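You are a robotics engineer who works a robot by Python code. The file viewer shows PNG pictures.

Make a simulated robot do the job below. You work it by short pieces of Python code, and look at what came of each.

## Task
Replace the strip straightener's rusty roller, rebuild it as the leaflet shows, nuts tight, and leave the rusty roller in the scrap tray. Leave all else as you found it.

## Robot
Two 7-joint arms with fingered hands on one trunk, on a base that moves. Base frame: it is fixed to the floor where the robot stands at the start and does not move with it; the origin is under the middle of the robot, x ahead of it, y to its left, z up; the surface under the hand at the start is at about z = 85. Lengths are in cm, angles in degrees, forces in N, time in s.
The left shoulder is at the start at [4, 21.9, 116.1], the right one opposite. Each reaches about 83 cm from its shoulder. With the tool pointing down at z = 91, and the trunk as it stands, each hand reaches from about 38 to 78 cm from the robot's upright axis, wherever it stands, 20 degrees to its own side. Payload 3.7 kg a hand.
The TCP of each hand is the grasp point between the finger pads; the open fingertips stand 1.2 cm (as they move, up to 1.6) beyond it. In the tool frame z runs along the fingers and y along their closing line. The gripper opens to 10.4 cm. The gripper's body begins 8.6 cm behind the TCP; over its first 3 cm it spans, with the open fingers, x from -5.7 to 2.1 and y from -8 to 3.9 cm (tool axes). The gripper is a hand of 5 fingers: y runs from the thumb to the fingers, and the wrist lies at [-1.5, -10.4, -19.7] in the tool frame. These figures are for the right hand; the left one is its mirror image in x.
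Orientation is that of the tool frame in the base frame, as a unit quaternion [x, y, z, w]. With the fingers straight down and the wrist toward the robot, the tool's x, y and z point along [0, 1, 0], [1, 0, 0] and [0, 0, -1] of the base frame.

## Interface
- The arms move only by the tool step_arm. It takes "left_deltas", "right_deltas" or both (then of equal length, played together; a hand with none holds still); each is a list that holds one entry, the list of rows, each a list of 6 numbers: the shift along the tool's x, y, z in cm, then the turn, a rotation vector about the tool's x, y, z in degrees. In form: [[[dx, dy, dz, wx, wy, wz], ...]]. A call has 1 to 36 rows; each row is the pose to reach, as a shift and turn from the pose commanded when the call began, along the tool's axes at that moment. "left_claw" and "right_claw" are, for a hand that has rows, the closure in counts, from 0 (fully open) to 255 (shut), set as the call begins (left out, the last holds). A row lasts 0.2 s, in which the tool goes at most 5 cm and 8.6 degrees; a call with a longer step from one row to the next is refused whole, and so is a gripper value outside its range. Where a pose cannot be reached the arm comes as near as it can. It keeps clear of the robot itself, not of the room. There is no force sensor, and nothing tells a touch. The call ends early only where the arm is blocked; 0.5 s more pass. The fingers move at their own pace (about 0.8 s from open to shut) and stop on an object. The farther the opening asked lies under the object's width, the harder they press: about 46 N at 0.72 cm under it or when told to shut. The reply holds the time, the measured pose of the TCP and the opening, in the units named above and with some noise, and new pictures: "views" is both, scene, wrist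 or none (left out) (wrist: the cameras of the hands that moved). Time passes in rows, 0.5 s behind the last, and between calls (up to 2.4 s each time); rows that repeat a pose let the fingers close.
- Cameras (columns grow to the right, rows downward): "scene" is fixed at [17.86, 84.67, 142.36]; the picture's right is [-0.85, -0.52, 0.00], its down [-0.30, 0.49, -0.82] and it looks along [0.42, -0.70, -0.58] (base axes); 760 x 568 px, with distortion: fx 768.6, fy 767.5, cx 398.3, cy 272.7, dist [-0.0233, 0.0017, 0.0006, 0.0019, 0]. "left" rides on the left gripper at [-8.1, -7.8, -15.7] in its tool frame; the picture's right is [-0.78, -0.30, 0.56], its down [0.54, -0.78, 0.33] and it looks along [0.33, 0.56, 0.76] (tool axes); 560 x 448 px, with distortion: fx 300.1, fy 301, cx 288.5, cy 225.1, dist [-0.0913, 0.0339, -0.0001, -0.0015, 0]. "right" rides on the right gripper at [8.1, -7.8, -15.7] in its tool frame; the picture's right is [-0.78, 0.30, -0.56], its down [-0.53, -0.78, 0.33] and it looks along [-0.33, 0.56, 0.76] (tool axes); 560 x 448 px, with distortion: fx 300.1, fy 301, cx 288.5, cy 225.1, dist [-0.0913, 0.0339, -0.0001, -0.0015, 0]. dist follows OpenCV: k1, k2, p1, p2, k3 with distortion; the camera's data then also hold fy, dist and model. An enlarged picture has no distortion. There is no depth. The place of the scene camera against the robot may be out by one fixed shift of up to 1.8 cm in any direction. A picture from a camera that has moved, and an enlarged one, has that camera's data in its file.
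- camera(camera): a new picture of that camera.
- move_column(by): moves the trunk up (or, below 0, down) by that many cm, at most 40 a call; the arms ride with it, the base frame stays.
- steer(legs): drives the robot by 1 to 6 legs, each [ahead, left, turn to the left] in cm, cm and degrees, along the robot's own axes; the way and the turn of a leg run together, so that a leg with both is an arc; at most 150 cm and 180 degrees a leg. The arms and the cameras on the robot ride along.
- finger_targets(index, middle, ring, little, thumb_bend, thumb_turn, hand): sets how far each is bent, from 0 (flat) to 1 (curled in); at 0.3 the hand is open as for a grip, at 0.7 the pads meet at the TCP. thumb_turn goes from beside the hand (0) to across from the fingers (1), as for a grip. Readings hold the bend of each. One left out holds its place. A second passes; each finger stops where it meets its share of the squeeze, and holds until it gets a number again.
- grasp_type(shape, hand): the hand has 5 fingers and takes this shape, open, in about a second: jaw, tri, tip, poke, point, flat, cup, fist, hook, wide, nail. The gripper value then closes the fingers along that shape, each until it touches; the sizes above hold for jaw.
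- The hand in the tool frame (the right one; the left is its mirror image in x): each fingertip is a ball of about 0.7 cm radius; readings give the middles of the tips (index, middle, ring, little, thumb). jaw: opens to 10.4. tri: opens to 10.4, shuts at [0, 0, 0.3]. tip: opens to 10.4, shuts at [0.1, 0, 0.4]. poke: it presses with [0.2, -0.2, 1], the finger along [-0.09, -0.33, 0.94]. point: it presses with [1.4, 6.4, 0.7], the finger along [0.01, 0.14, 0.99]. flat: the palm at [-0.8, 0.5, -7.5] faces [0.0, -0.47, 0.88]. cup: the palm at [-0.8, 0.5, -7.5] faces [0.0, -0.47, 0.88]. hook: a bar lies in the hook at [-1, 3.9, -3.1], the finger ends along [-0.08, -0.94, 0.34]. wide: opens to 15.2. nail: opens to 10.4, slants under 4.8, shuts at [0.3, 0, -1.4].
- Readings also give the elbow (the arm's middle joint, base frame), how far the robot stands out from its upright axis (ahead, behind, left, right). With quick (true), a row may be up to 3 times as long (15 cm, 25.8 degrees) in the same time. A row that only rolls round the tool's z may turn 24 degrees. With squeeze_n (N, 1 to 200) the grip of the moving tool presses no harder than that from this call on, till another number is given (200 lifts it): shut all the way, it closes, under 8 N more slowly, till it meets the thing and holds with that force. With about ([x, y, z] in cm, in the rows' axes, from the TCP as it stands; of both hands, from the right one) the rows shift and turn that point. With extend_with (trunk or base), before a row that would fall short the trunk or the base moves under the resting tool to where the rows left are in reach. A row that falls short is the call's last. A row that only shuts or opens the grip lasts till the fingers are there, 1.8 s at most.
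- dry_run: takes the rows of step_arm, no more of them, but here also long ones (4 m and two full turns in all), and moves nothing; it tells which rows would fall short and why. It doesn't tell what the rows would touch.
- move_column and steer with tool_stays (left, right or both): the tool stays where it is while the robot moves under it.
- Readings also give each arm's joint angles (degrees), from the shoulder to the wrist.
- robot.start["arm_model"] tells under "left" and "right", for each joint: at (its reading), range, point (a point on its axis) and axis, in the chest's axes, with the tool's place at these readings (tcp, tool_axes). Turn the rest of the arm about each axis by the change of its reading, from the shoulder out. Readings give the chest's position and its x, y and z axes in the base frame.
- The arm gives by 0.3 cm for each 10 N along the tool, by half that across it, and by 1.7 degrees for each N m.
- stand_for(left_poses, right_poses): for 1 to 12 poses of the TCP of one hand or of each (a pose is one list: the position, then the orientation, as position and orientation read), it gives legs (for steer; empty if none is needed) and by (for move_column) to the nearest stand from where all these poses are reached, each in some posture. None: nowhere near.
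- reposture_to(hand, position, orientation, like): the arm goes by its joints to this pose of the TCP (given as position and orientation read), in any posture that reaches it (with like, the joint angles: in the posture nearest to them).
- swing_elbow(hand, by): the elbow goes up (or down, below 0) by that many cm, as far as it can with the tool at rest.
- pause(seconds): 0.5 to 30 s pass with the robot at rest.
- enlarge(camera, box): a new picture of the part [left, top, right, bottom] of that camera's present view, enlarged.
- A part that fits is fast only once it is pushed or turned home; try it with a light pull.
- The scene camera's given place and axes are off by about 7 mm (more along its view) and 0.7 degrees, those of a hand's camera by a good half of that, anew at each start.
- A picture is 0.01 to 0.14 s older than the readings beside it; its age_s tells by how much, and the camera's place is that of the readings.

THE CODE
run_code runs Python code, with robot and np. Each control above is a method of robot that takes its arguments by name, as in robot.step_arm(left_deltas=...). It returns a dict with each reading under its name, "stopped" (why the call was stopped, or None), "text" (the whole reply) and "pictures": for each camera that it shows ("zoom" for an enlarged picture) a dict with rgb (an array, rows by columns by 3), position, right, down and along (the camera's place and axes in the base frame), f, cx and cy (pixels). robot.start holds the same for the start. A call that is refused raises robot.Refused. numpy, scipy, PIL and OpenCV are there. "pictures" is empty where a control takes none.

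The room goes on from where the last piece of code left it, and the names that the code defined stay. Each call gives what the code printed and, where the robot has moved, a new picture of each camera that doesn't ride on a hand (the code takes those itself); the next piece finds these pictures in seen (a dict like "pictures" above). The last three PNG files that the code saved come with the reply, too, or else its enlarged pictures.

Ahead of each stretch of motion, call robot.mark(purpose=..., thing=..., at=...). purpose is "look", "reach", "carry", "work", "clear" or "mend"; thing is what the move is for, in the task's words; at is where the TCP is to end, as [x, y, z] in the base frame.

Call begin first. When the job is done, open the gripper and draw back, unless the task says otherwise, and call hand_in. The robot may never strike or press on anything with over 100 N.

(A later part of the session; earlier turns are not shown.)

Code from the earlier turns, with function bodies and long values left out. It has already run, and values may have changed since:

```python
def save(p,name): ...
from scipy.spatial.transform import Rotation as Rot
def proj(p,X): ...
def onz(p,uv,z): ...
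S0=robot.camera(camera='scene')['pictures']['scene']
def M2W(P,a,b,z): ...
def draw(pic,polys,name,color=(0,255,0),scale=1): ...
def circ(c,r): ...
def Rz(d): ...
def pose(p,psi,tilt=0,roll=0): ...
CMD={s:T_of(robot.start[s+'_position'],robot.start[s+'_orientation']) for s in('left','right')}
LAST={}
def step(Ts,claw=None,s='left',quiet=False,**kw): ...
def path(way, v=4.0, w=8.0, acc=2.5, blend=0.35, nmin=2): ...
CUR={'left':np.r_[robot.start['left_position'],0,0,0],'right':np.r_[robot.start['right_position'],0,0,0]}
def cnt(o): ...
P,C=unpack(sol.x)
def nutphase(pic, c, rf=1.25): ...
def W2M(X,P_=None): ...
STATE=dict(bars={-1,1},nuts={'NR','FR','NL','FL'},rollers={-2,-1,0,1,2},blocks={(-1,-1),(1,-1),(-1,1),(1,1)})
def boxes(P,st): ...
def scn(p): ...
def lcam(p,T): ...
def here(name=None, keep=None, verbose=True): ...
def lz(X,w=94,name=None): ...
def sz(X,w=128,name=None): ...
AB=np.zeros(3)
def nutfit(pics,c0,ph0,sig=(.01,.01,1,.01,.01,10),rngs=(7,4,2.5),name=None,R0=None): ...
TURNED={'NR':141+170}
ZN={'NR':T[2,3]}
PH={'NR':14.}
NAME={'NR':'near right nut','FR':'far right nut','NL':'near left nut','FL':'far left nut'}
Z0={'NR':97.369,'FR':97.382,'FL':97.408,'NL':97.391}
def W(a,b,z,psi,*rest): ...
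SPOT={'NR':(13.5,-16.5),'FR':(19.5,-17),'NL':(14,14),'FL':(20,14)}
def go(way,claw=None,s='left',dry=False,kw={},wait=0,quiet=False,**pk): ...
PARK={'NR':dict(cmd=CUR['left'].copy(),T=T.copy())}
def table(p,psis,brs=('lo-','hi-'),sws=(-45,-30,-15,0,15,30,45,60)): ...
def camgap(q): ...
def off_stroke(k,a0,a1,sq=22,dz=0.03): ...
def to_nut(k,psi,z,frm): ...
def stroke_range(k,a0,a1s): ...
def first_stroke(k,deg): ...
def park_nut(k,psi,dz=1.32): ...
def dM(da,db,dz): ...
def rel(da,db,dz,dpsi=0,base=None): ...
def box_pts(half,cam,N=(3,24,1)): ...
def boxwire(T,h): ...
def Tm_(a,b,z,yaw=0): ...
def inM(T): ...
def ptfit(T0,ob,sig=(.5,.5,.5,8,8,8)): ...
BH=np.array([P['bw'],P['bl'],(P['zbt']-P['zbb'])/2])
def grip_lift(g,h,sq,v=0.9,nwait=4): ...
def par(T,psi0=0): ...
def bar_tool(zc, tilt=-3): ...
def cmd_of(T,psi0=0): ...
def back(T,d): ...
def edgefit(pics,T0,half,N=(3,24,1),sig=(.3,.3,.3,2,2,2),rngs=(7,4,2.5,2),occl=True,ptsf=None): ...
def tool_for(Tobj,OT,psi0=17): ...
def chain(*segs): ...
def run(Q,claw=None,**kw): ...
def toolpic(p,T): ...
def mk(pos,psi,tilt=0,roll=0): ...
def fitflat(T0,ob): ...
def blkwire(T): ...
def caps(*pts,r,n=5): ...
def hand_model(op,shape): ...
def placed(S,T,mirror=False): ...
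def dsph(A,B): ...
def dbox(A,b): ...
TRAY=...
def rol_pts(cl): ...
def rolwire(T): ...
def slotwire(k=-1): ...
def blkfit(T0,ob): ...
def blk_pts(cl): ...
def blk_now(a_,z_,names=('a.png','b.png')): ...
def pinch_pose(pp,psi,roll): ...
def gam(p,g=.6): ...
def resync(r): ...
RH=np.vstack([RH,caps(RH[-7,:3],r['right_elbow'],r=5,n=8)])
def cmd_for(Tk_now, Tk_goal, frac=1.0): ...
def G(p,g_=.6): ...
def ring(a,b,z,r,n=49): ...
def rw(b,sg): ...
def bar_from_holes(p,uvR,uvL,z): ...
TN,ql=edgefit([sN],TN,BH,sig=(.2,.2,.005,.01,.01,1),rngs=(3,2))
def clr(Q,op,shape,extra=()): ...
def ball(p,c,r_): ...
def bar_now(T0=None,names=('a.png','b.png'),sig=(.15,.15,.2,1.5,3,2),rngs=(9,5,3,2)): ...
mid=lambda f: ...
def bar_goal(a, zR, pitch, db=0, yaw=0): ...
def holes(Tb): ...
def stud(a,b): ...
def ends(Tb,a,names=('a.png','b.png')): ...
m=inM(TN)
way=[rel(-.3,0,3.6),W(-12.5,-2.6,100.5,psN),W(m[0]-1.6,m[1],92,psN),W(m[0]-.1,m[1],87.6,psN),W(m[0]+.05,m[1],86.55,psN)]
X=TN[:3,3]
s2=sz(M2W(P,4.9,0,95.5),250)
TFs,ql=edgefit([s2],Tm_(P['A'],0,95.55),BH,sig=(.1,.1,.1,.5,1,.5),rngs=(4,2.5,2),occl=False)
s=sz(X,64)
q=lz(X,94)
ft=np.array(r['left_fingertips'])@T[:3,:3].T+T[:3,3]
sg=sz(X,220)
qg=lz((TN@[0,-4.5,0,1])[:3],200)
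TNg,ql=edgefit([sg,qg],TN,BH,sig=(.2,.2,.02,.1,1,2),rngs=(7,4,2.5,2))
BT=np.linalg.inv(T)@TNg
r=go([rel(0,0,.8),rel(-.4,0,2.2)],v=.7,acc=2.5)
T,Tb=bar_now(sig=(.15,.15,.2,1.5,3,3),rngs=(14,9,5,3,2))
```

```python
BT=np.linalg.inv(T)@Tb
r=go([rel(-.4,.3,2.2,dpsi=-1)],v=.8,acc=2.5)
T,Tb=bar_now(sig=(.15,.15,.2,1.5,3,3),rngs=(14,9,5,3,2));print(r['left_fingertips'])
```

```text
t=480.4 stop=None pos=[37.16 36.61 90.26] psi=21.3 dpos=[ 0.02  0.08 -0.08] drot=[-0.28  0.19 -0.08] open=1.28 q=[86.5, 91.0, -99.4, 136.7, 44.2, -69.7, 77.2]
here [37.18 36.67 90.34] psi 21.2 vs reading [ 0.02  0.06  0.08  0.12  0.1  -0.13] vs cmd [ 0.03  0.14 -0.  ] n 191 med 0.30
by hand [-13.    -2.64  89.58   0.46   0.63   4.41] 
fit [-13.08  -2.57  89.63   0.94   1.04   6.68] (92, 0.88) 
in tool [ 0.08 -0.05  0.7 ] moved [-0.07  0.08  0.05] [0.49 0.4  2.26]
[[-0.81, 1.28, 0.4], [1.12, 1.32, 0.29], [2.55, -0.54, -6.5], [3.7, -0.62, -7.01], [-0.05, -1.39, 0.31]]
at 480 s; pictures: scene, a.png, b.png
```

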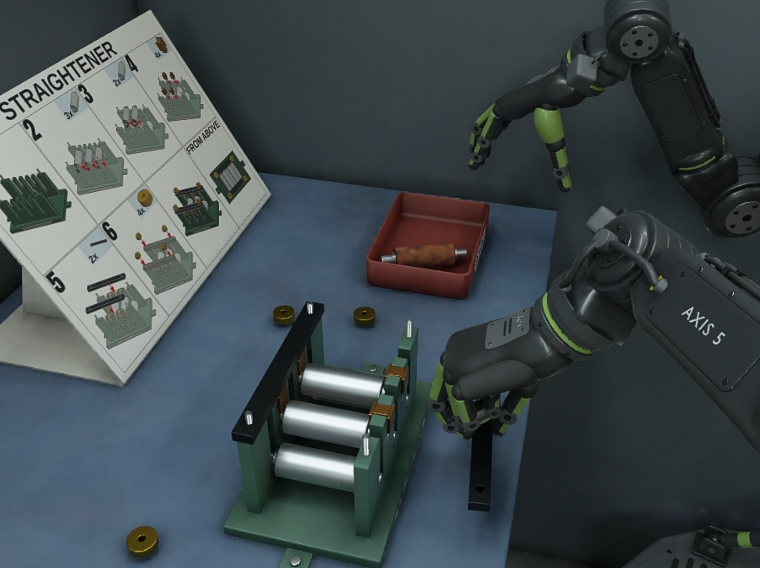

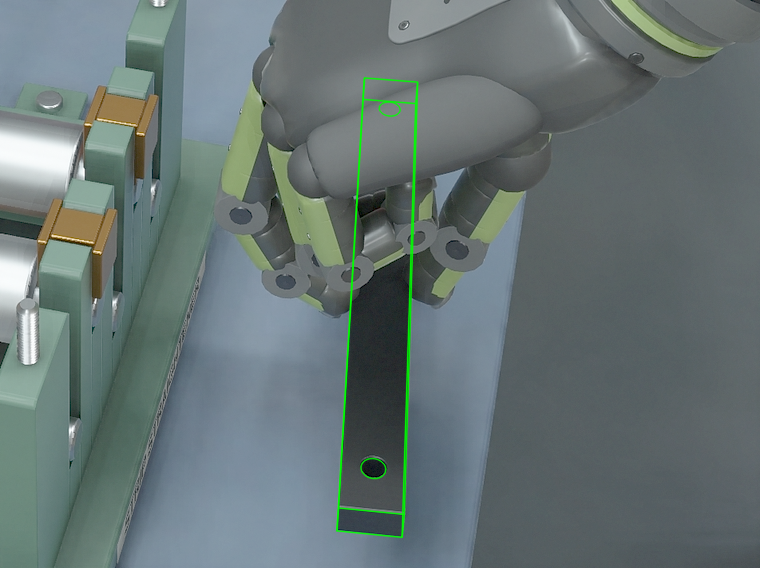

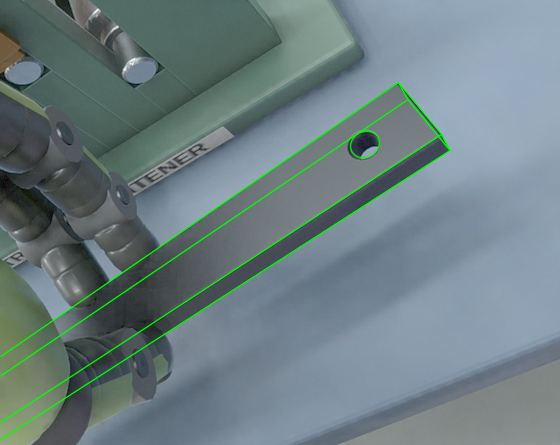

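```python
BT=np.linalg.inv(T)@Tb
gT=cmd_for(Tb,bar_goal(-P['A'],97.55,.5));print(np.round(gT,2))
c=CUR['left'].copy();mid=lambda f:[c[i]+(gT[i]-c[i])*f for i in range(6)]
w1=mid(.06);w1[2]=99.6;w1[3:]=mid(.7)[3:];w2=list(gT);w2[2]=100.2
way=[w1,w2,gT];Q=path([c]+way,v=2,acc=3.5,blend=.4)
for qq,d in zip(Q,clr(Q,1.5,'tri')):
    Tq=pose(qq[:3],*qq[3:])@BT;print(inM(Tq)[:3].round(1),d[0],end=' ')
assert min(d[0] for d in clr(Q,1.5,'tri'))>.8
r=go(way,v=2,acc=3.5,blend=.4)
T,Tb=bar_now(sig=(.15,.15,.2,1.5,3,3),rngs=(20,14,9,5,3,2));print(r['left_fingertips']);H=holes(Tb)
```

```text
[44.14 41.45 98.8  14.74 -1.01 -0.45]
[-13.1  -2.7  89.9] 1.56 [-13.1  -2.7  90.7] 1.52 [-13.   -2.7  92. ] 1.65 [-12.9  -2.6  93.8] 2.56 [-12.8  -2.6  95.6] 3.58 [-12.4  -2.5  97.4] 4.37 [-11.2  -2.1  98.7] 4.69 [-9.5 -1.6 99.1] 4.21 [-7.8 -1.  99.3] 3.8 [-6.1 -0.5 99.4] 3.88 [-5.  -0.1 99.1] 3.68 [-5.  -0.1 98.4] 2.91 [-5.  -0.1 98.1] 2.65 t=483.3 stop=None pos=[44.06 41.69 98.78] psi=14.6 dpos=[-0.08  0.24 -0.02] drot=[-0.02  0.08 -0.11] open=1.26 q=[92.3, 88.0, -86.0, 118.8, 65.3, -69.1, 49.6]
here [44.15 41.65 98.87] psi 14.6 vs reading [ 0.09 -0.04  0.09 -0.02 -0.04 -0.03] vs cmd [0.01 0.2  0.07] n 121 med 0.27
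by hand [-4.9   0.06 98.16  0.5  -0.27  0.07] 
fit [-4.71 -0.03 98.16 -1.63 -2.94 -3.49] (54, 0.54) 
in tool [-0.    0.14  0.71] moved [ 0.19 -0.09 -0.  ] [-2.14 -2.68 -3.54]
[[-0.81, 1.16, 0.34], [0.86, 1.33, 0.35], [2.55, -0.54, -6.5], [3.7, -0.62, -7.01], [0.07, -1.45, 0.29]]
holes R [-5.15 -7.52 97.89] L [-4.22  7.44 97.48]
at 483 s; pictures: scene, a.png, b.png
```

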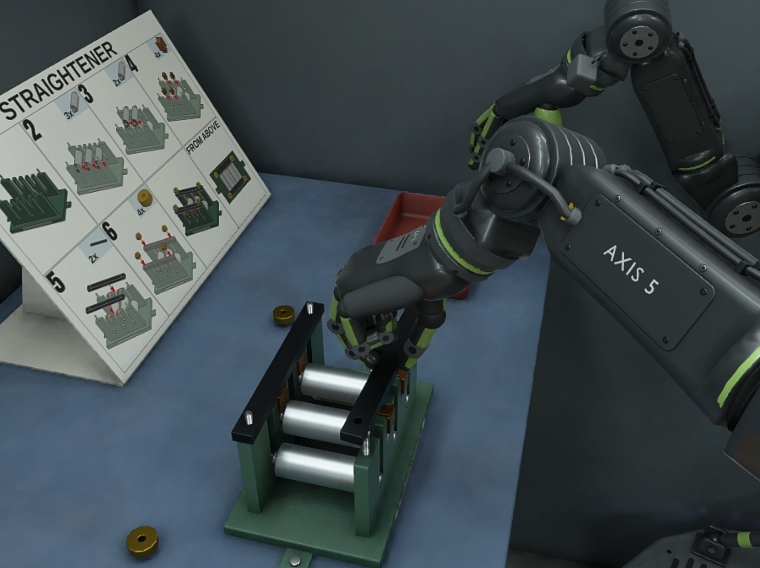

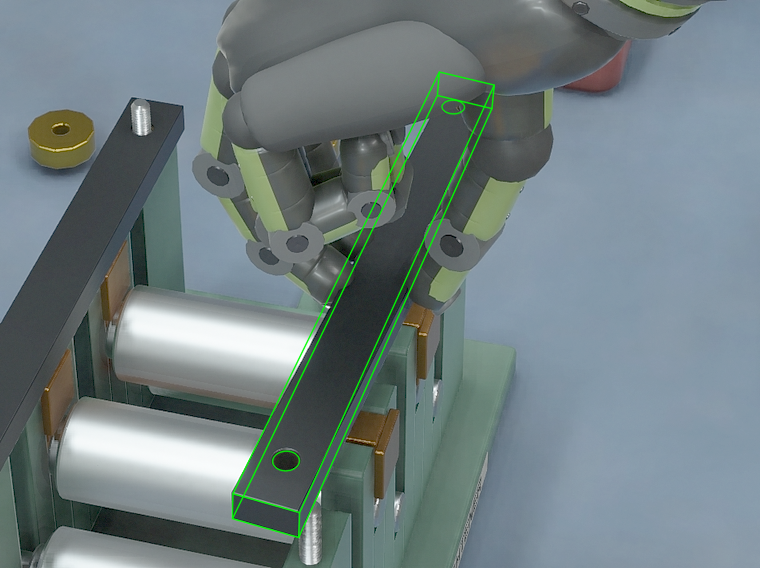

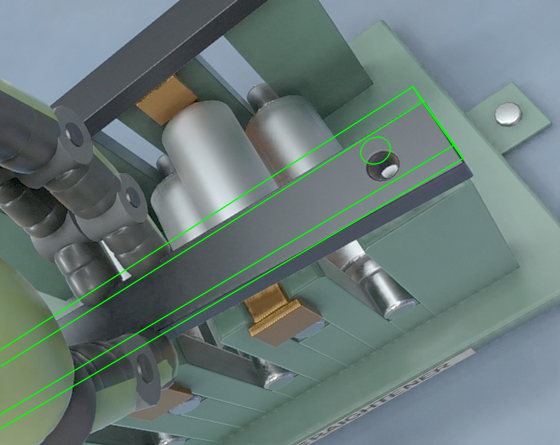

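```python
def bar_rob(names=('a.png','b.png')):
    T=here();T0=T@BT
    s=sz(T0[:3,3],250);q=lz((T0@[0,-4.5,0,1])[:3],220);best=None
    for dy in(0,-1.5,1.5,-3,3,-4.5,4.5,-6,6):
        T1=T0.copy();T1[:3,:3]=Rz(dy)@T1[:3,:3]
        Tb,ql=edgefit([s,q],T1,BH,sig=(.15,.15,.2,1.5,2,2),rngs=(9,5,3,2));sc=ql[0]*ql[1]
        if best is None or sc>best[0]: best=(sc,Tb,ql)
        if sc>68: break
    _,Tb,ql=best;L=np.linalg.inv(T)@Tb
    print('fit',inM(Tb),ql,'\nin tool',L[:3,3],'moved',(np.linalg.inv(BT)@L)[:3,3],np.degrees(Rot.from_matrix((np.linalg.inv(BT)@L)[:3,:3]).as_rotvec()))
    hl=[circ((Tb@[0,y,BH[2],1])[:3],.34) for y in(-7.5,7.5)]
    draw(G(s,.5),boxwire(Tb,BH)+hl,names[0]);draw(G(q,.5),boxwire(Tb,BH)+hl,names[1]);return T,Tb
T,Tb=bar_rob();H=holes(Tb)
```

```text
here [44.15 41.65 98.87] psi 14.6 vs reading [ 0.09 -0.04  0.09 -0.02 -0.04 -0.03] vs cmd [0.01 0.2  0.07] n 122 med 0.29
fit [-4.93 -0.01 98.11 -1.27 -1.01 -5.05] (90, 0.79) 
in tool [ 0.   -0.07  0.75] moved [-0.03 -0.07 -0.05] [-1.78 -0.75 -5.11]
holes R [-5.58 -7.49 97.8 ] L [-4.26  7.45 97.48]
at 483 s; pictures: a.png, b.png
```

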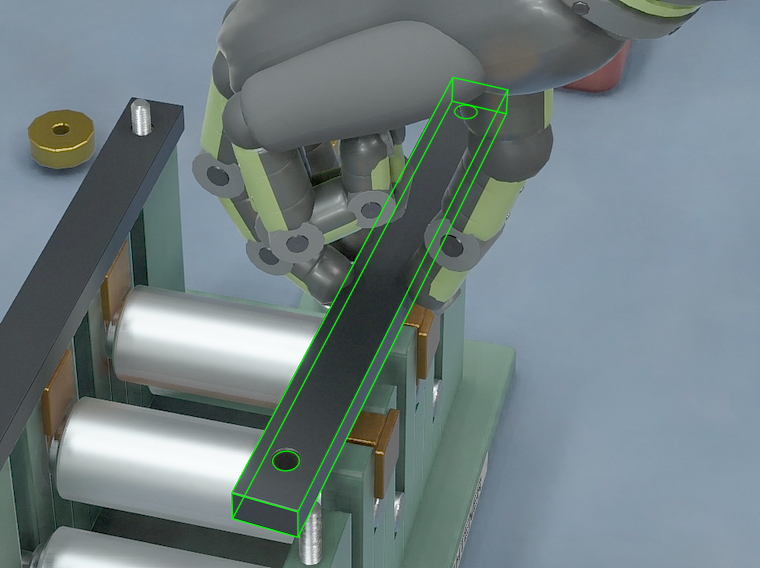

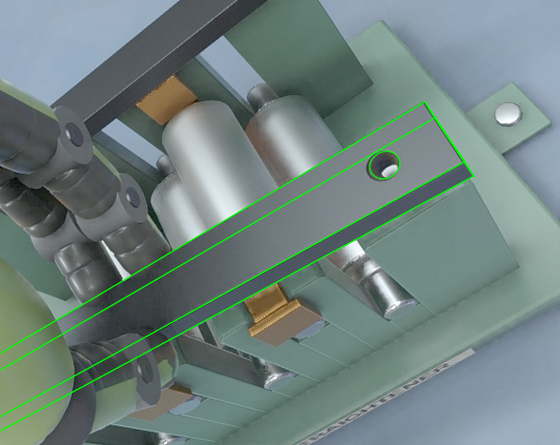

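```python
BT=np.linalg.inv(T)@Tb
g1=cmd_for(Tb,bar_goal(-P['A'],97.3,0,yaw=-.7));print(np.round(np.array(g1)-CUR['left'],2))
r=go([g1],v=.3,w=1.5)
T,Tb=bar_rob();H=holes(Tb);print(r['left_fingertips'],r['left_bend'])
```

```text
[ 0.04  0.01 -0.34  4.35  1.02  1.26]
t=485.0 stop=None pos=[44.15 41.56 98.54] psi=18.6 dpos=[-0.03  0.1   0.09] drot=[-0.27  0.22 -0.54] open=1.26 q=[91.9, 86.1, -86.0, 118.9, 63.1, -72.9, 54.5]
here [44.25 41.55 98.51] psi 18.5 vs reading [ 0.1  -0.01 -0.03 -0.02  0.01 -0.02] vs cmd [0.07 0.09 0.06] n 131 med 0.29
fit [-4.87 -0.15 97.75 -0.41  0.11 -0.34] (95, 0.78) 
in tool [-0.03 -0.07  0.76] moved [ 0.   -0.03 -0.01] [-0.23 -0.15  0.78]
holes R [-4.92 -7.66 97.33] L [-4.83  7.34 97.23]
[[-0.81, 1.16, 0.34], [0.78, 1.24, 0.31], [2.55, -0.54, -6.5], [3.7, -0.62, -7.01], [-0.01, -1.52, 0.27]] [0.67, 0.66, 1.0, 1.0, 0.65, 1.0]
at 485 s; pictures: scene, a.png, b.png
```

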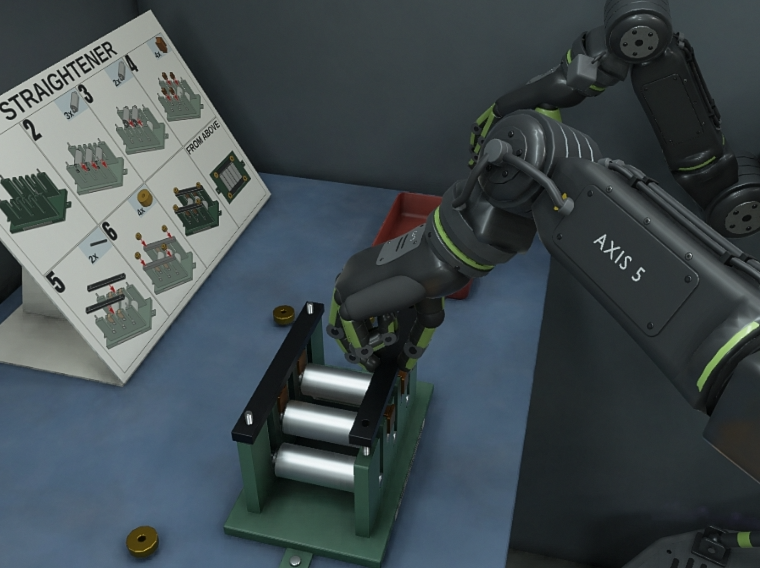

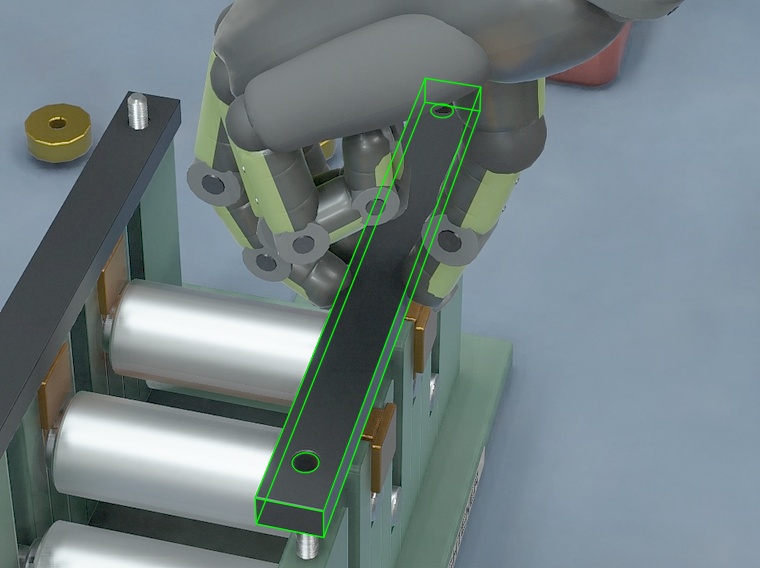

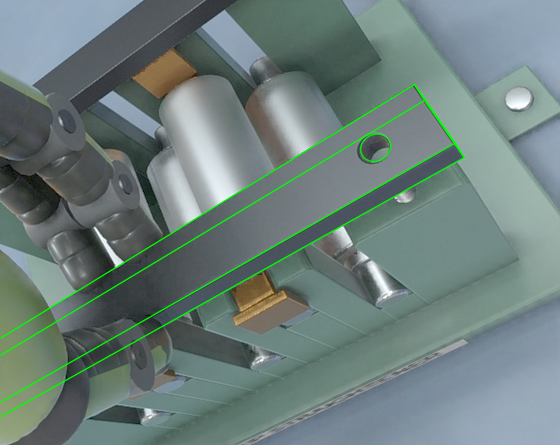

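```python
BT=np.linalg.inv(T)@Tb
g1=cmd_for(Tb,bar_goal(-P['A'],97.17,-.2,db=-.02,yaw=-.3));g2=cmd_for(Tb,bar_goal(-P['A'],96.65,0,db=-.02,yaw=-.3))
r=go([g1,g2],v=.22,w=2,blend=.2)
T,Tb=bar_rob();H=holes(Tb);print(r['left_fingertips'],r['left_bend'])
ends(Tb,-P['A'])
```

```text
t=486.2 stop=None pos=[44.09 41.7  98.01] psi=18.5 dpos=[-0.03  0.12  0.19] drot=[-0.07 -0.1  -0.58] open=1.23 q=[91.1, 86.2, -86.4, 119.2, 61.7, -72.2, 55.0]
here [44.18 41.68 97.91] psi 18.5 vs reading [ 0.09 -0.02 -0.1   0.04  0.06 -0.08] vs cmd [0.06 0.1  0.09] n 136 med 0.27
fit [-4.91  0.03 97.19  2.02 -0.54  0.58] (92, 0.82) 
in tool [-0.   -0.08  0.72] moved [-0.02  0.03  0.04] [ 1.87 -0.19  0.98]
holes R [-4.83 -7.45 96.46] L [-4.98  7.54 96.99]
[[-0.81, 1.16, 0.34], [0.78, 1.24, 0.31], [2.55, -0.54, -6.5], [3.7, -0.62, -7.01], [-0.01, -1.52, 0.27]] [0.67, 0.67, 1.0, 1.0, 0.65, 1.0]
at 486 s; pictures: scene, a.png, b.png
```

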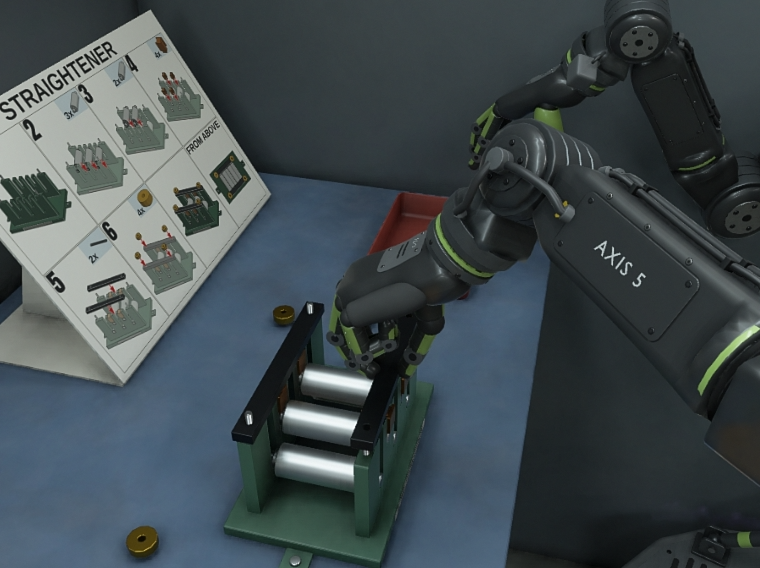

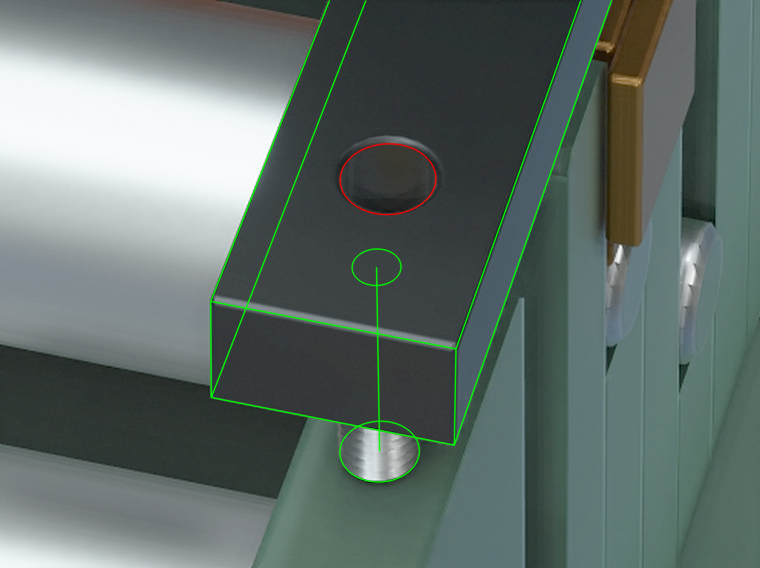

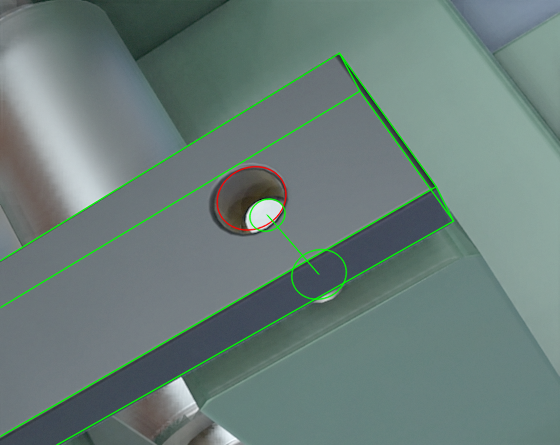

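```python
BT=np.linalg.inv(T)@Tb
r=go([rel(.03,-.02,-.03,dpsi=-1.1)],v=.1,w=.4)
T,Tb=bar_rob();H=holes(Tb);print(r['left_fingertips'],r['left_bend'])
ends(Tb,-P['A'])
```

```text
t=487.5 stop=None pos=[44.13 41.62 97.9 ] psi=18.0 dpos=[-0.03  0.05  0.11] drot=[-0.01  0.   -0.05] open=1.25 q=[90.9, 86.4, -86.4, 119.3, 61.8, -71.8, 54.5]
here [44.16 41.6  97.81] psi 17.9 vs reading [ 0.03 -0.02 -0.09 -0.    0.04 -0.08] vs cmd [0.01 0.03 0.02] n 132 med 0.27
fit [-4.95 -0.05 97.12  2.8  -0.51  0.51] (95, 0.78) 
in tool [-0.01 -0.09  0.69] moved [-0.   -0.    0.03] [ 0.73 -0.02  0.5 ]
holes R [-4.88 -7.52 96.28] L [-5.02  7.46 97.01]
[[-0.81, 1.16, 0.34], [0.78, 1.24, 0.31], [2.55, -0.54, -6.5], [3.7, -0.62, -7.01], [-0.01, -1.52, 0.27]] [0.66, 0.67, 1.0, 1.0, 0.65, 1.0]
at 488 s; pictures: scene, a.png, b.png
```

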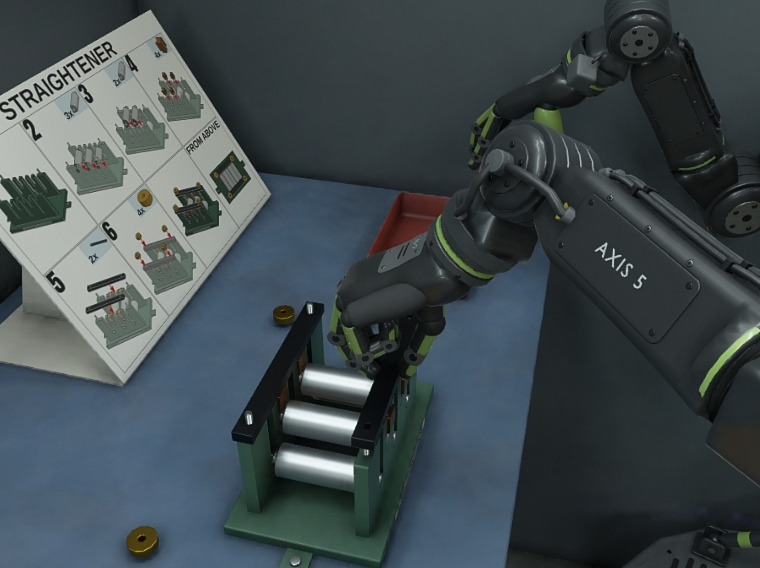

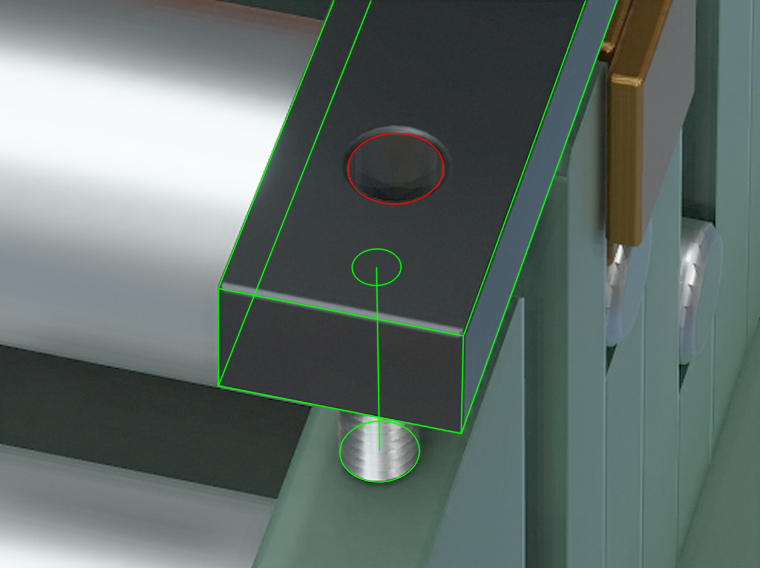

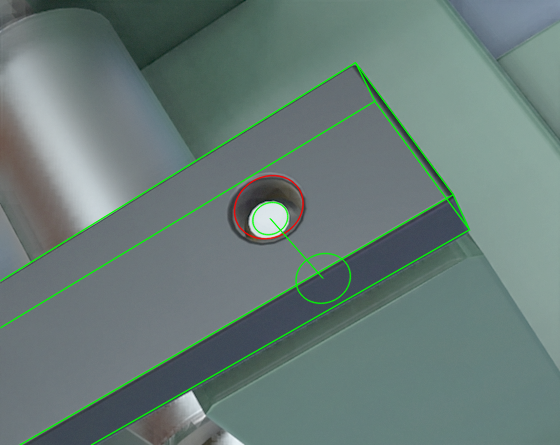

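```python
BT=np.linalg.inv(T)@Tb
r=go([rel(.13,.04,.03,dpsi=-.4)],v=.05,w=.4)
T,Tb=bar_rob();H=holes(Tb);print(r['left_fingertips'],r['left_bend'])
ends(Tb,-P['A'])
```

```text
t=488.8 stop=None pos=[44.23 41.67 97.95] psi=17.4 dpos=[-0.04  0.02  0.13] drot=[-0.1   0.07 -0.23] open=1.24 q=[90.9, 86.3, -86.3, 118.9, 62.2, -71.4, 53.6]
here [44.26 41.67 97.85] psi 17.4 vs reading [ 0.03  0.   -0.1  -0.    0.04 -0.04] vs cmd [-0.01  0.02  0.03] n 126 med 0.28
fit [-4.83 -0.03 97.11  0.85 -0.47  0.04] (95, 0.81) 
in tool [-0.03 -0.07  0.74] moved [ 0.02 -0.02 -0.04] [-1.88 -0.05  0.07]
holes R [-4.82 -7.53 96.53] L [-4.83  7.47 96.75]
[[-0.81, 1.16, 0.34], [0.78, 1.24, 0.31], [2.55, -0.54, -6.5], [3.7, -0.62, -7.01], [-0.01, -1.52, 0.27]] [0.67, 0.67, 1.0, 1.0, 0.64, 1.0]
at 489 s; pictures: scene, a.png, b.png
```

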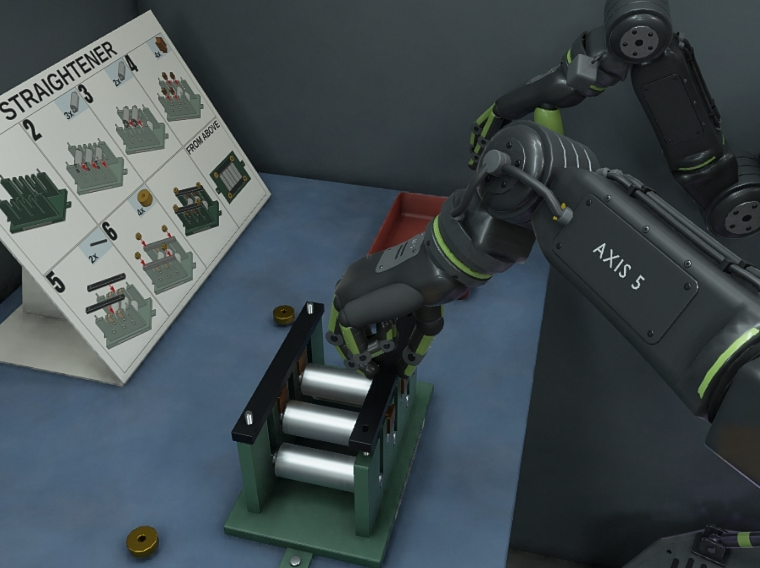

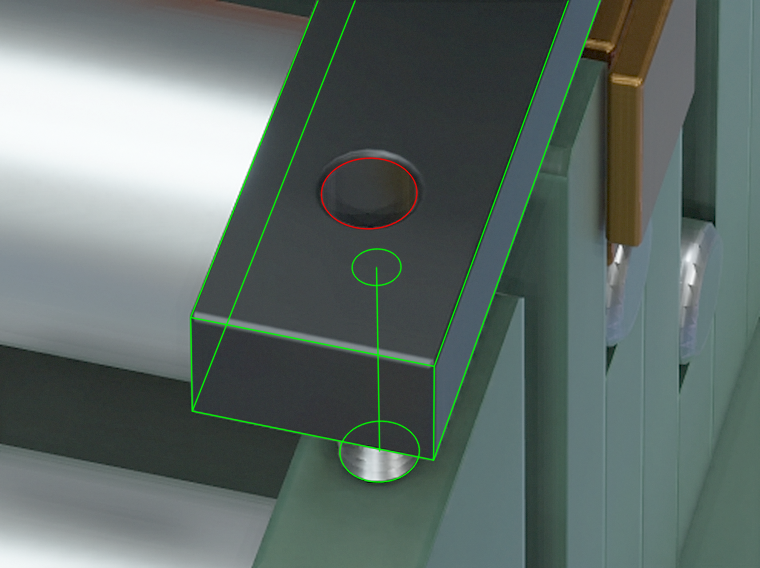

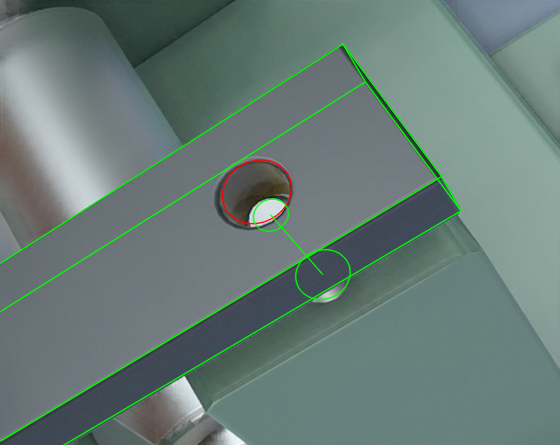

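```python
BT=np.linalg.inv(T)@Tb
g2=cmd_for(Tb,bar_goal(-P['A']+.01,95.04,0.1,db=0,yaw=0))
r=go([g2],v=.5,w=2)
T,Tb=bar_rob();H=holes(Tb);print(r['left_fingertips'],r['left_bend'])
ends(Tb,-P['A'])
```

```text
t=490.2 stop=None pos=[44.2  41.71 96.31] psi=17.5 dpos=[-0.    0.04  0.08] drot=[ 0.06  0.07 -0.09] open=1.24 q=[89.0, 86.6, -87.4, 118.6, 61.2, -68.8, 54.6]
here [44.24 41.7  96.25] psi 17.5 vs reading [ 0.04 -0.01 -0.06  0.01 -0.01 -0.04] vs cmd [0.03 0.03 0.01] n 121 med 0.29
fit [-4.86 -0.   95.55  0.08  0.03  0.19] (93, 0.78) 
in tool [-0.03 -0.1   0.7 ] moved [-0.02 -0.    0.04] [-0.18  0.13  0.05]
holes R [-4.84 -7.5  95.07] L [-4.89  7.5  95.09]
[[-0.81, 1.16, 0.34], [0.78, 1.24, 0.31], [2.55, -0.54, -6.5], [3.7, -0.62, -7.01], [-0.01, -1.52, 0.27]] [0.67, 0.67, 1.0, 1.0, 0.64, 1.0]
at 490 s; pictures: scene, a.png, b.png
```

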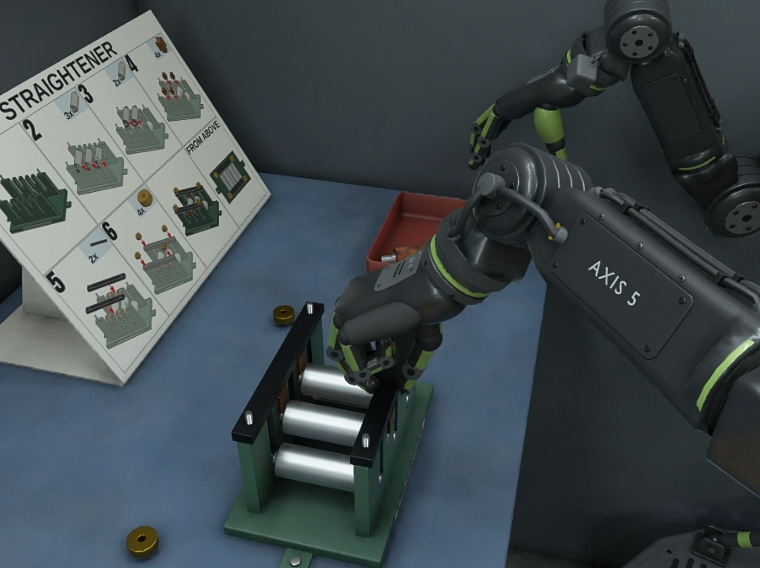

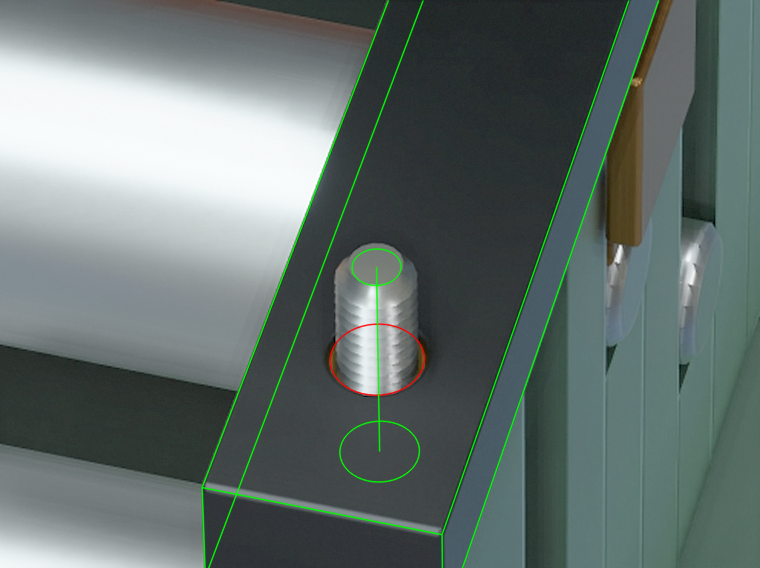

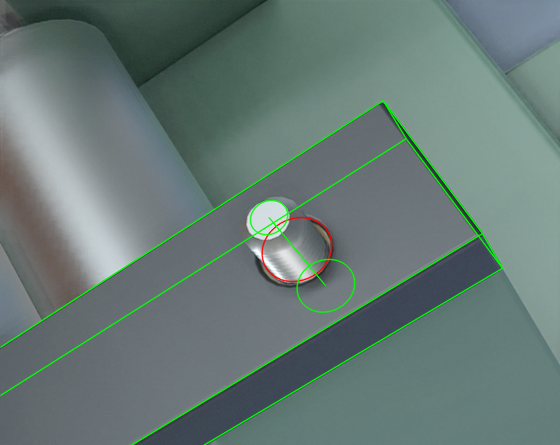

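```python
STATE['bars'].add(-1)
print(AB,TURNED,PH,ZN,Z0,SPOT)
```

```text
[0. 0. 0.] {'NR': 1541, 'NL': 1536, 'FL': 1510.0, 'FR': 1510.0} {'NR': 14.0, 'NL': 9, 'FL': 12.599999999999994, 'FR': 12.599999999999994} {'NR': 98.20901599921415, 'NL': 98.12766054072381, 'FL': 98.19376078178755, 'FR': 98.1229119551447} {'NR': 97.369, 'FR': 97.382, 'FL': 97.408, 'NL': 97.391} {'NR': (3, -19), 'FR': (12.5, -18), 'NL': (13, 14), 'FL': (7.5, 17.5), 'blkN': (-3, -17.3), 'blkF': (18.5, -15.5)}
at 490 s; pictures: none, as the robot has not moved
```

```python
z1=robot.enlarge(camera='scene',box=[70,160,260,330])['pictures']['zoom'];save(z1,'a.png')
sFR=sz(M2W(P,12.5,-18,86),64);sNL=sz(M2W(P,13,14,86),64);save(G(sFR,.7),'b.png');save(G(sNL,.7),'c.png')
```

```text
at 490 s; pictures: a.png, b.png, c.png
```

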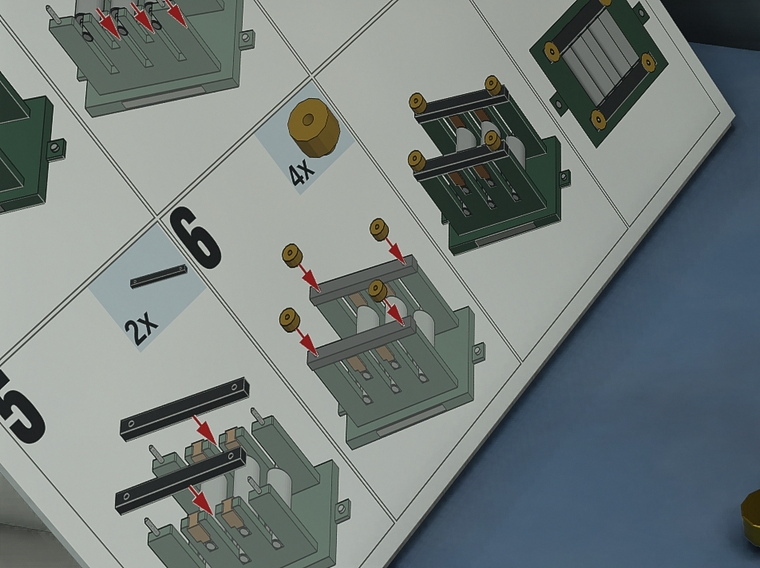

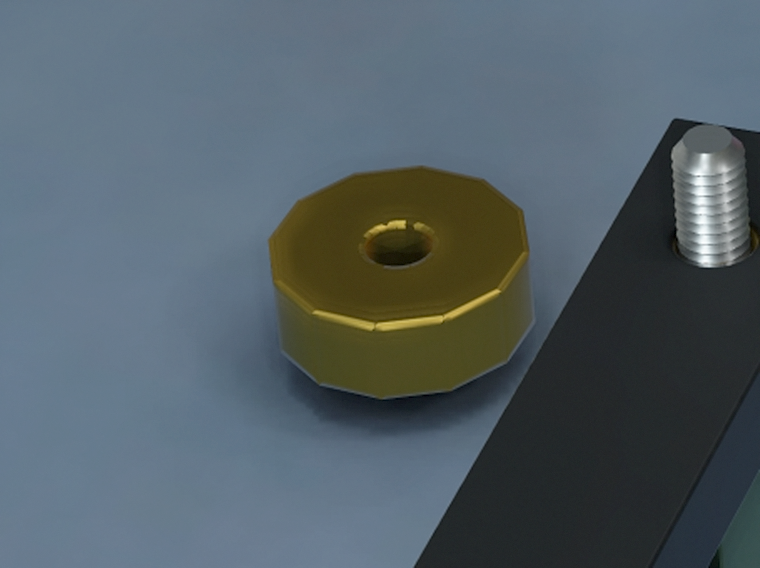

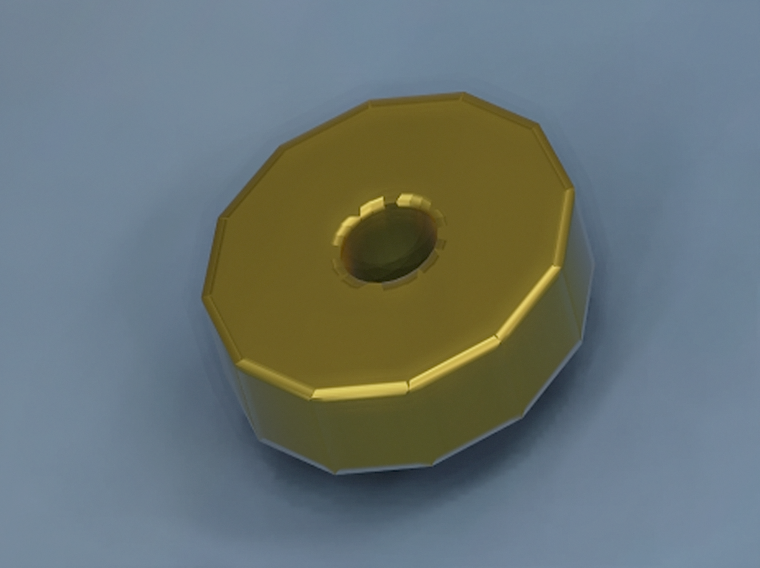

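```python
ZNT=P['zt']+1.42
PN={}
PN['FR']=onz(sFR,(398,243),ZNT);PN['NL']=onz(sNL,(388,240),ZNT)
PN['NR']=onz(scn(S0),(364.5,312.5),ZNT)
for k,s_ in(('FR',sFR),('NL',sNL)):
    ph=nutphase(s_,PN[k])[0];Tn,ql=nutfit([s_],PN[k],ph,sig=(.2,.2,.005,.01,.01,10),rngs=(5,3,2));PN[k]=Tn[:3,3];PH[k]=np.degrees(np.arctan2(Tn[1,0],Tn[0,0]))%30
    print(k,W2M(PN[k]),'phase',ph,PH[k],ql,'parked',W2M(PARK[k]['T'][:3,3]),PARK[k]['cmd'][3])
print('NR',W2M(PN['NR']))
BX=boxes(P,STATE)
c=CUR['left'].copy();a_,b_=W2M(PN['NR'])[0][:2]
w0=[rel(0,0,2.5),W(-2.5,-3,101,17)]
way=[W(2.8,-18.5,100,15),W(a_,b_,92,14),W(a_,b_,88,14)]
Q=np.vstack([path([c]+w0,v=3,acc=3,blend=.45),path([w0[-1]]+way,v=3.5,acc=3,blend=.45)])
for qq,d in zip(Q,clr(Q,3.9,'tip',[('tray',TRAY)] if len(TRAY)==6 else [('tray',t) for t in TRAY])): print(W2M(qq[:3])[0].round(1),d, round(dsph(placed(hand_model(3.9,'tip'),pose(qq[:3],*qq[3:])),RH),1))
print(clr([np.array(w0[-1]+[0,0])],10.4,'tip'))
go(w0+way,dry=True,v=3.5,acc=3,blend=.45)
```

```text
FR [[ 12.37 -18.1   86.47]] phase 13.0 13.476903578078701 0.6666666666666666 parked [[ 12.48 -18.13  86.44]] 12.5
NL [[12.91 13.95 86.47]] phase 8.0 7.975727981411986 0.6333333333333333 parked [[12.89 13.88 86.4 ]] 9.0
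NR [[  3.2  -20.34  86.47]]
[-4.8 -0.  96.6] (np.float64(0.91), ('bar', -1)) 15.1
[-4.8 -0.  97.7] (np.float64(1.42), ('bar', -1)) 15.0
[-4.3 -0.7 99.3] (np.float64(2.42), ('bar', -1)) 14.5
[ -3.3  -2.  100.3] (np.float64(3.21), ('bar', -1)) 13.7
[ -2.7  -2.8 100.9] (np.float64(3.79), ('bar', -1)) 13.3
[ -2.5  -3.  101. ] (np.float64(3.98), ('bar', -1)) 13.2
[ -2.3  -3.6 101. ] (np.float64(3.95), ('bar', -1)) 12.8
[ -1.8  -5.2 100.9] (np.float64(3.4), 2) 11.5
[ -0.8  -7.9 100.7] (np.float64(2.88), 2) 9.7
[  0.3 -11.2 100.5] (np.float64(4.09), ('bar', 1)) 7.9
[  1.4 -14.5 100.3] (np.float64(6.06), ('bar', 1)) 6.9
[  2.4 -17.6  99.4] (np.float64(8.07), 3) 6.7
[  3.  -19.3  96.6] (np.float64(7.18), ('bar', 1)) 6.6
[  3.1 -20.1  93.2] (np.float64(6.4), ('bar', 1)) 6.3
[  3.2 -20.4  90.4] (np.float64(6.25), ('bar', 1)) 6.3
[  3.2 -20.4  88.6] (np.float64(5.81), ('bar', 1)) 6.5
[  3.2 -20.4  88. ] (np.float64(5.71), ('bar', 1)) 6.6
[(np.float64(3.93), ('bar', 1))]
13 every row is in reach
at 490 s; pictures: scene
```

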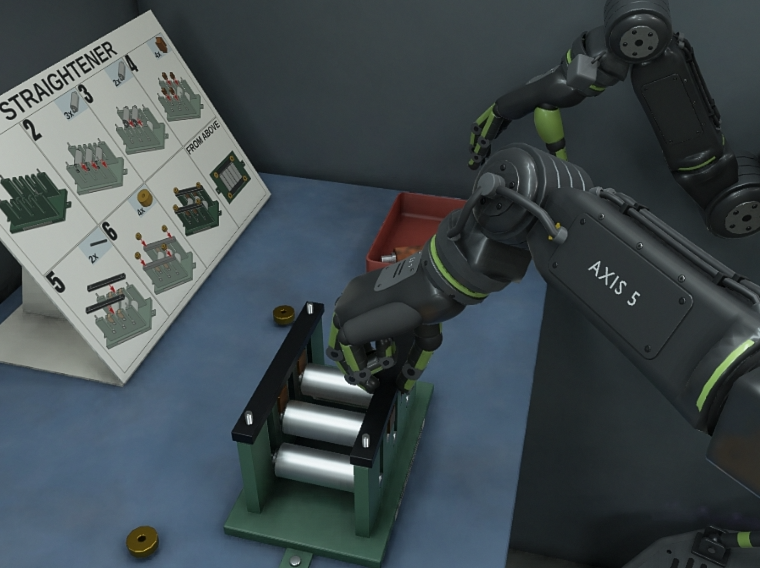

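```python
robot.mark(purpose='clear',thing='near bar',at=[float(v) for v in w0[-1][:3]])
r=step([CMD['left']],cnt(2.9))
r=go(w0,v=3,acc=3,blend=.45)
robot.mark(purpose='reach',thing=NAME['NR'],at=[float(v) for v in PN['NR']])
r=robot.grasp_type(shape='tip',hand='left');LAST['r']=r
T=here();q=lz(PN['NR'],94);print(proj(lcam(LAST['full'],T),PN['NR']))
ph=nutphase(q,PN['NR']);print(ph)
Tn,ql=nutfit([q],PN['NR'],ph[0],sig=(.3,.3,.005,.01,.01,10),rngs=(7,5,3,2),name='a.png');print(W2M(Tn[:3,3]),np.degrees(np.arctan2(Tn[1,0],Tn[0,0]))%30,ql)
save(LAST['full'],'b.png')
```

```text
t=491.5 stop=None pos=[44.13 41.85 96.25] psi=17.5 dpos=[-0.07  0.18  0.02] drot=[ 0.06  0.07 -0.09] open=2.9 q=[88.9, 86.6, -87.4, 118.4, 61.2, -68.6, 54.4]
t=493.2 stop=None pos=[ 47.46  39.48 101.13] psi=16.8 dpos=[ 0.15 -0.01  0.08] drot=[-0.09  0.07 -0.17] open=2.89 q=[95.1, 79.2, -85.2, 113.7, 65.6, -75.7, 53.3]
here [ 47.33  39.56 101.13] psi 16.9 vs reading [-0.13  0.1   0.03  0.07  0.07  0.02] vs cmd [0.02 0.08 0.08] n 169 med 0.28
[[491.88 165.7 ]]
(16.0, array([0.58, 0.58, 0.58, 0.6 , 0.6 , 0.62, 0.62, 0.64, 0.67, 0.7 , 0.75, 0.78, 0.83, 0.89, 0.92, 0.97, 1.  , 0.98, 0.94, 0.88, 0.85, 0.79, 0.74,
       0.71, 0.67, 0.64, 0.63, 0.61, 0.6 , 0.59]))
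[[  3.17 -20.33  86.47]] 15.903847065949563 0.48484848484848486
at 494 s; pictures: scene, a.png, b.png
```

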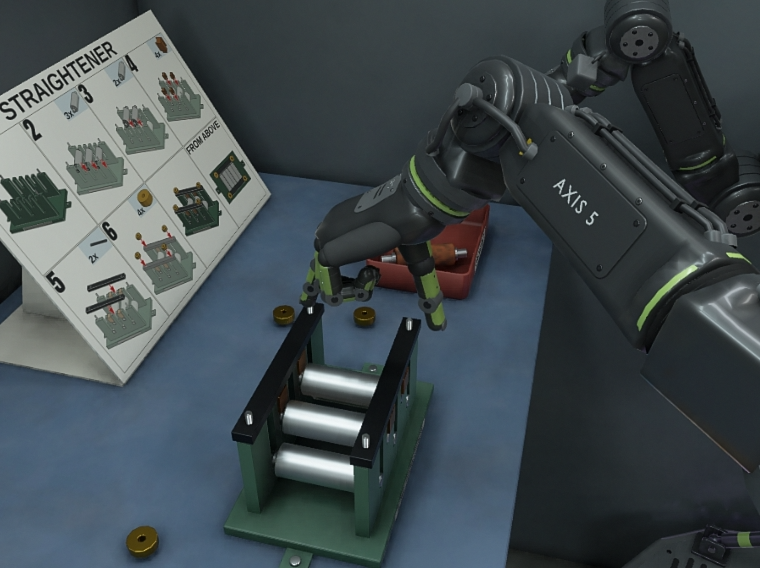

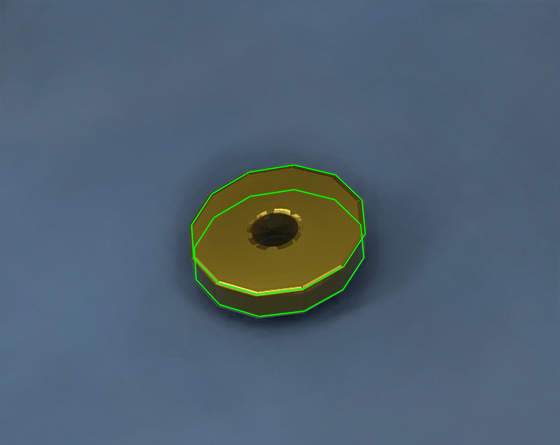

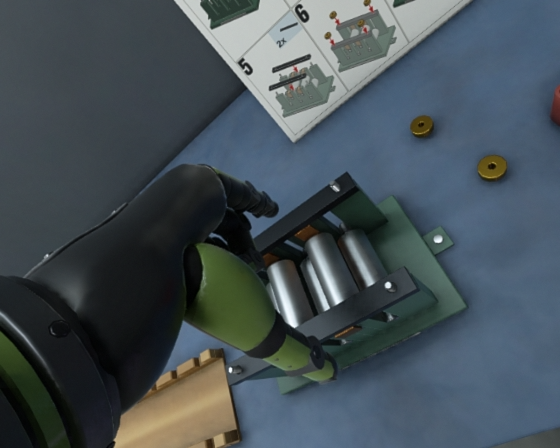

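```python
PN['NR']=Tn[:3,3].copy();PH['NR']=15.9
def nut_local(T,k,sig=(.3,.3,.005,.01,.01,10),name='a.png'):
    q=lz(PN[k],110);Tn,ql=nutfit([q],PN[k],PH[k],sig=sig,rngs=(12,7,4,2.5),name=name)
    L=np.linalg.inv(T)@Tn;print('nut',W2M(Tn[:3,3]),'phase %.1f'%(np.degrees(np.arctan2(Tn[1,0],Tn[0,0]))%30),'q %.2f'%ql,'in tool',L[:3,3]);return Tn,L
a_,b_=W2M(PN['NR'])[0][:2]
way=[W(2.8,-18.5,100,16.3),W(a_,b_,92,16.3),W(a_,b_,86.75,16.3)]
r=go(way,claw=cnt(3.9),v=3.5,acc=3,blend=.45)
T=here();Tn,L=nut_local(T,'NR');print(r['left_fingertips'])
s=sz(PN['NR'],80);save(G(s,.7),'b.png')
```

```text
t=497.0 stop=None pos=[57.92 24.64 86.67] psi=15.8 dpos=[-0.04 -0.05 -0.13] drot=[-0.14  0.39 -0.45] open=3.81 q=[83.4, 46.6, -96.0, 95.2, 48.2, -67.0, 75.9]
here [57.92 24.64 86.67] psi 15.8 vs reading [0. 0. 0. 0. 0. 0.] vs cmd [-0.04 -0.05 -0.13] n 0 med 0.00
nut [[  3.11 -20.24  86.47]] phase 15.6 q 0.50 in tool [0.15 0.   0.2 ]
[[-0.01, 2.66, 0.45], [0.92, -0.47, -4.7], [2.46, -0.66, -5.52], [3.52, -0.77, -6.2], [-0.02, -2.65, 0.33]]
at 497 s; pictures: scene, a.png, b.png
```

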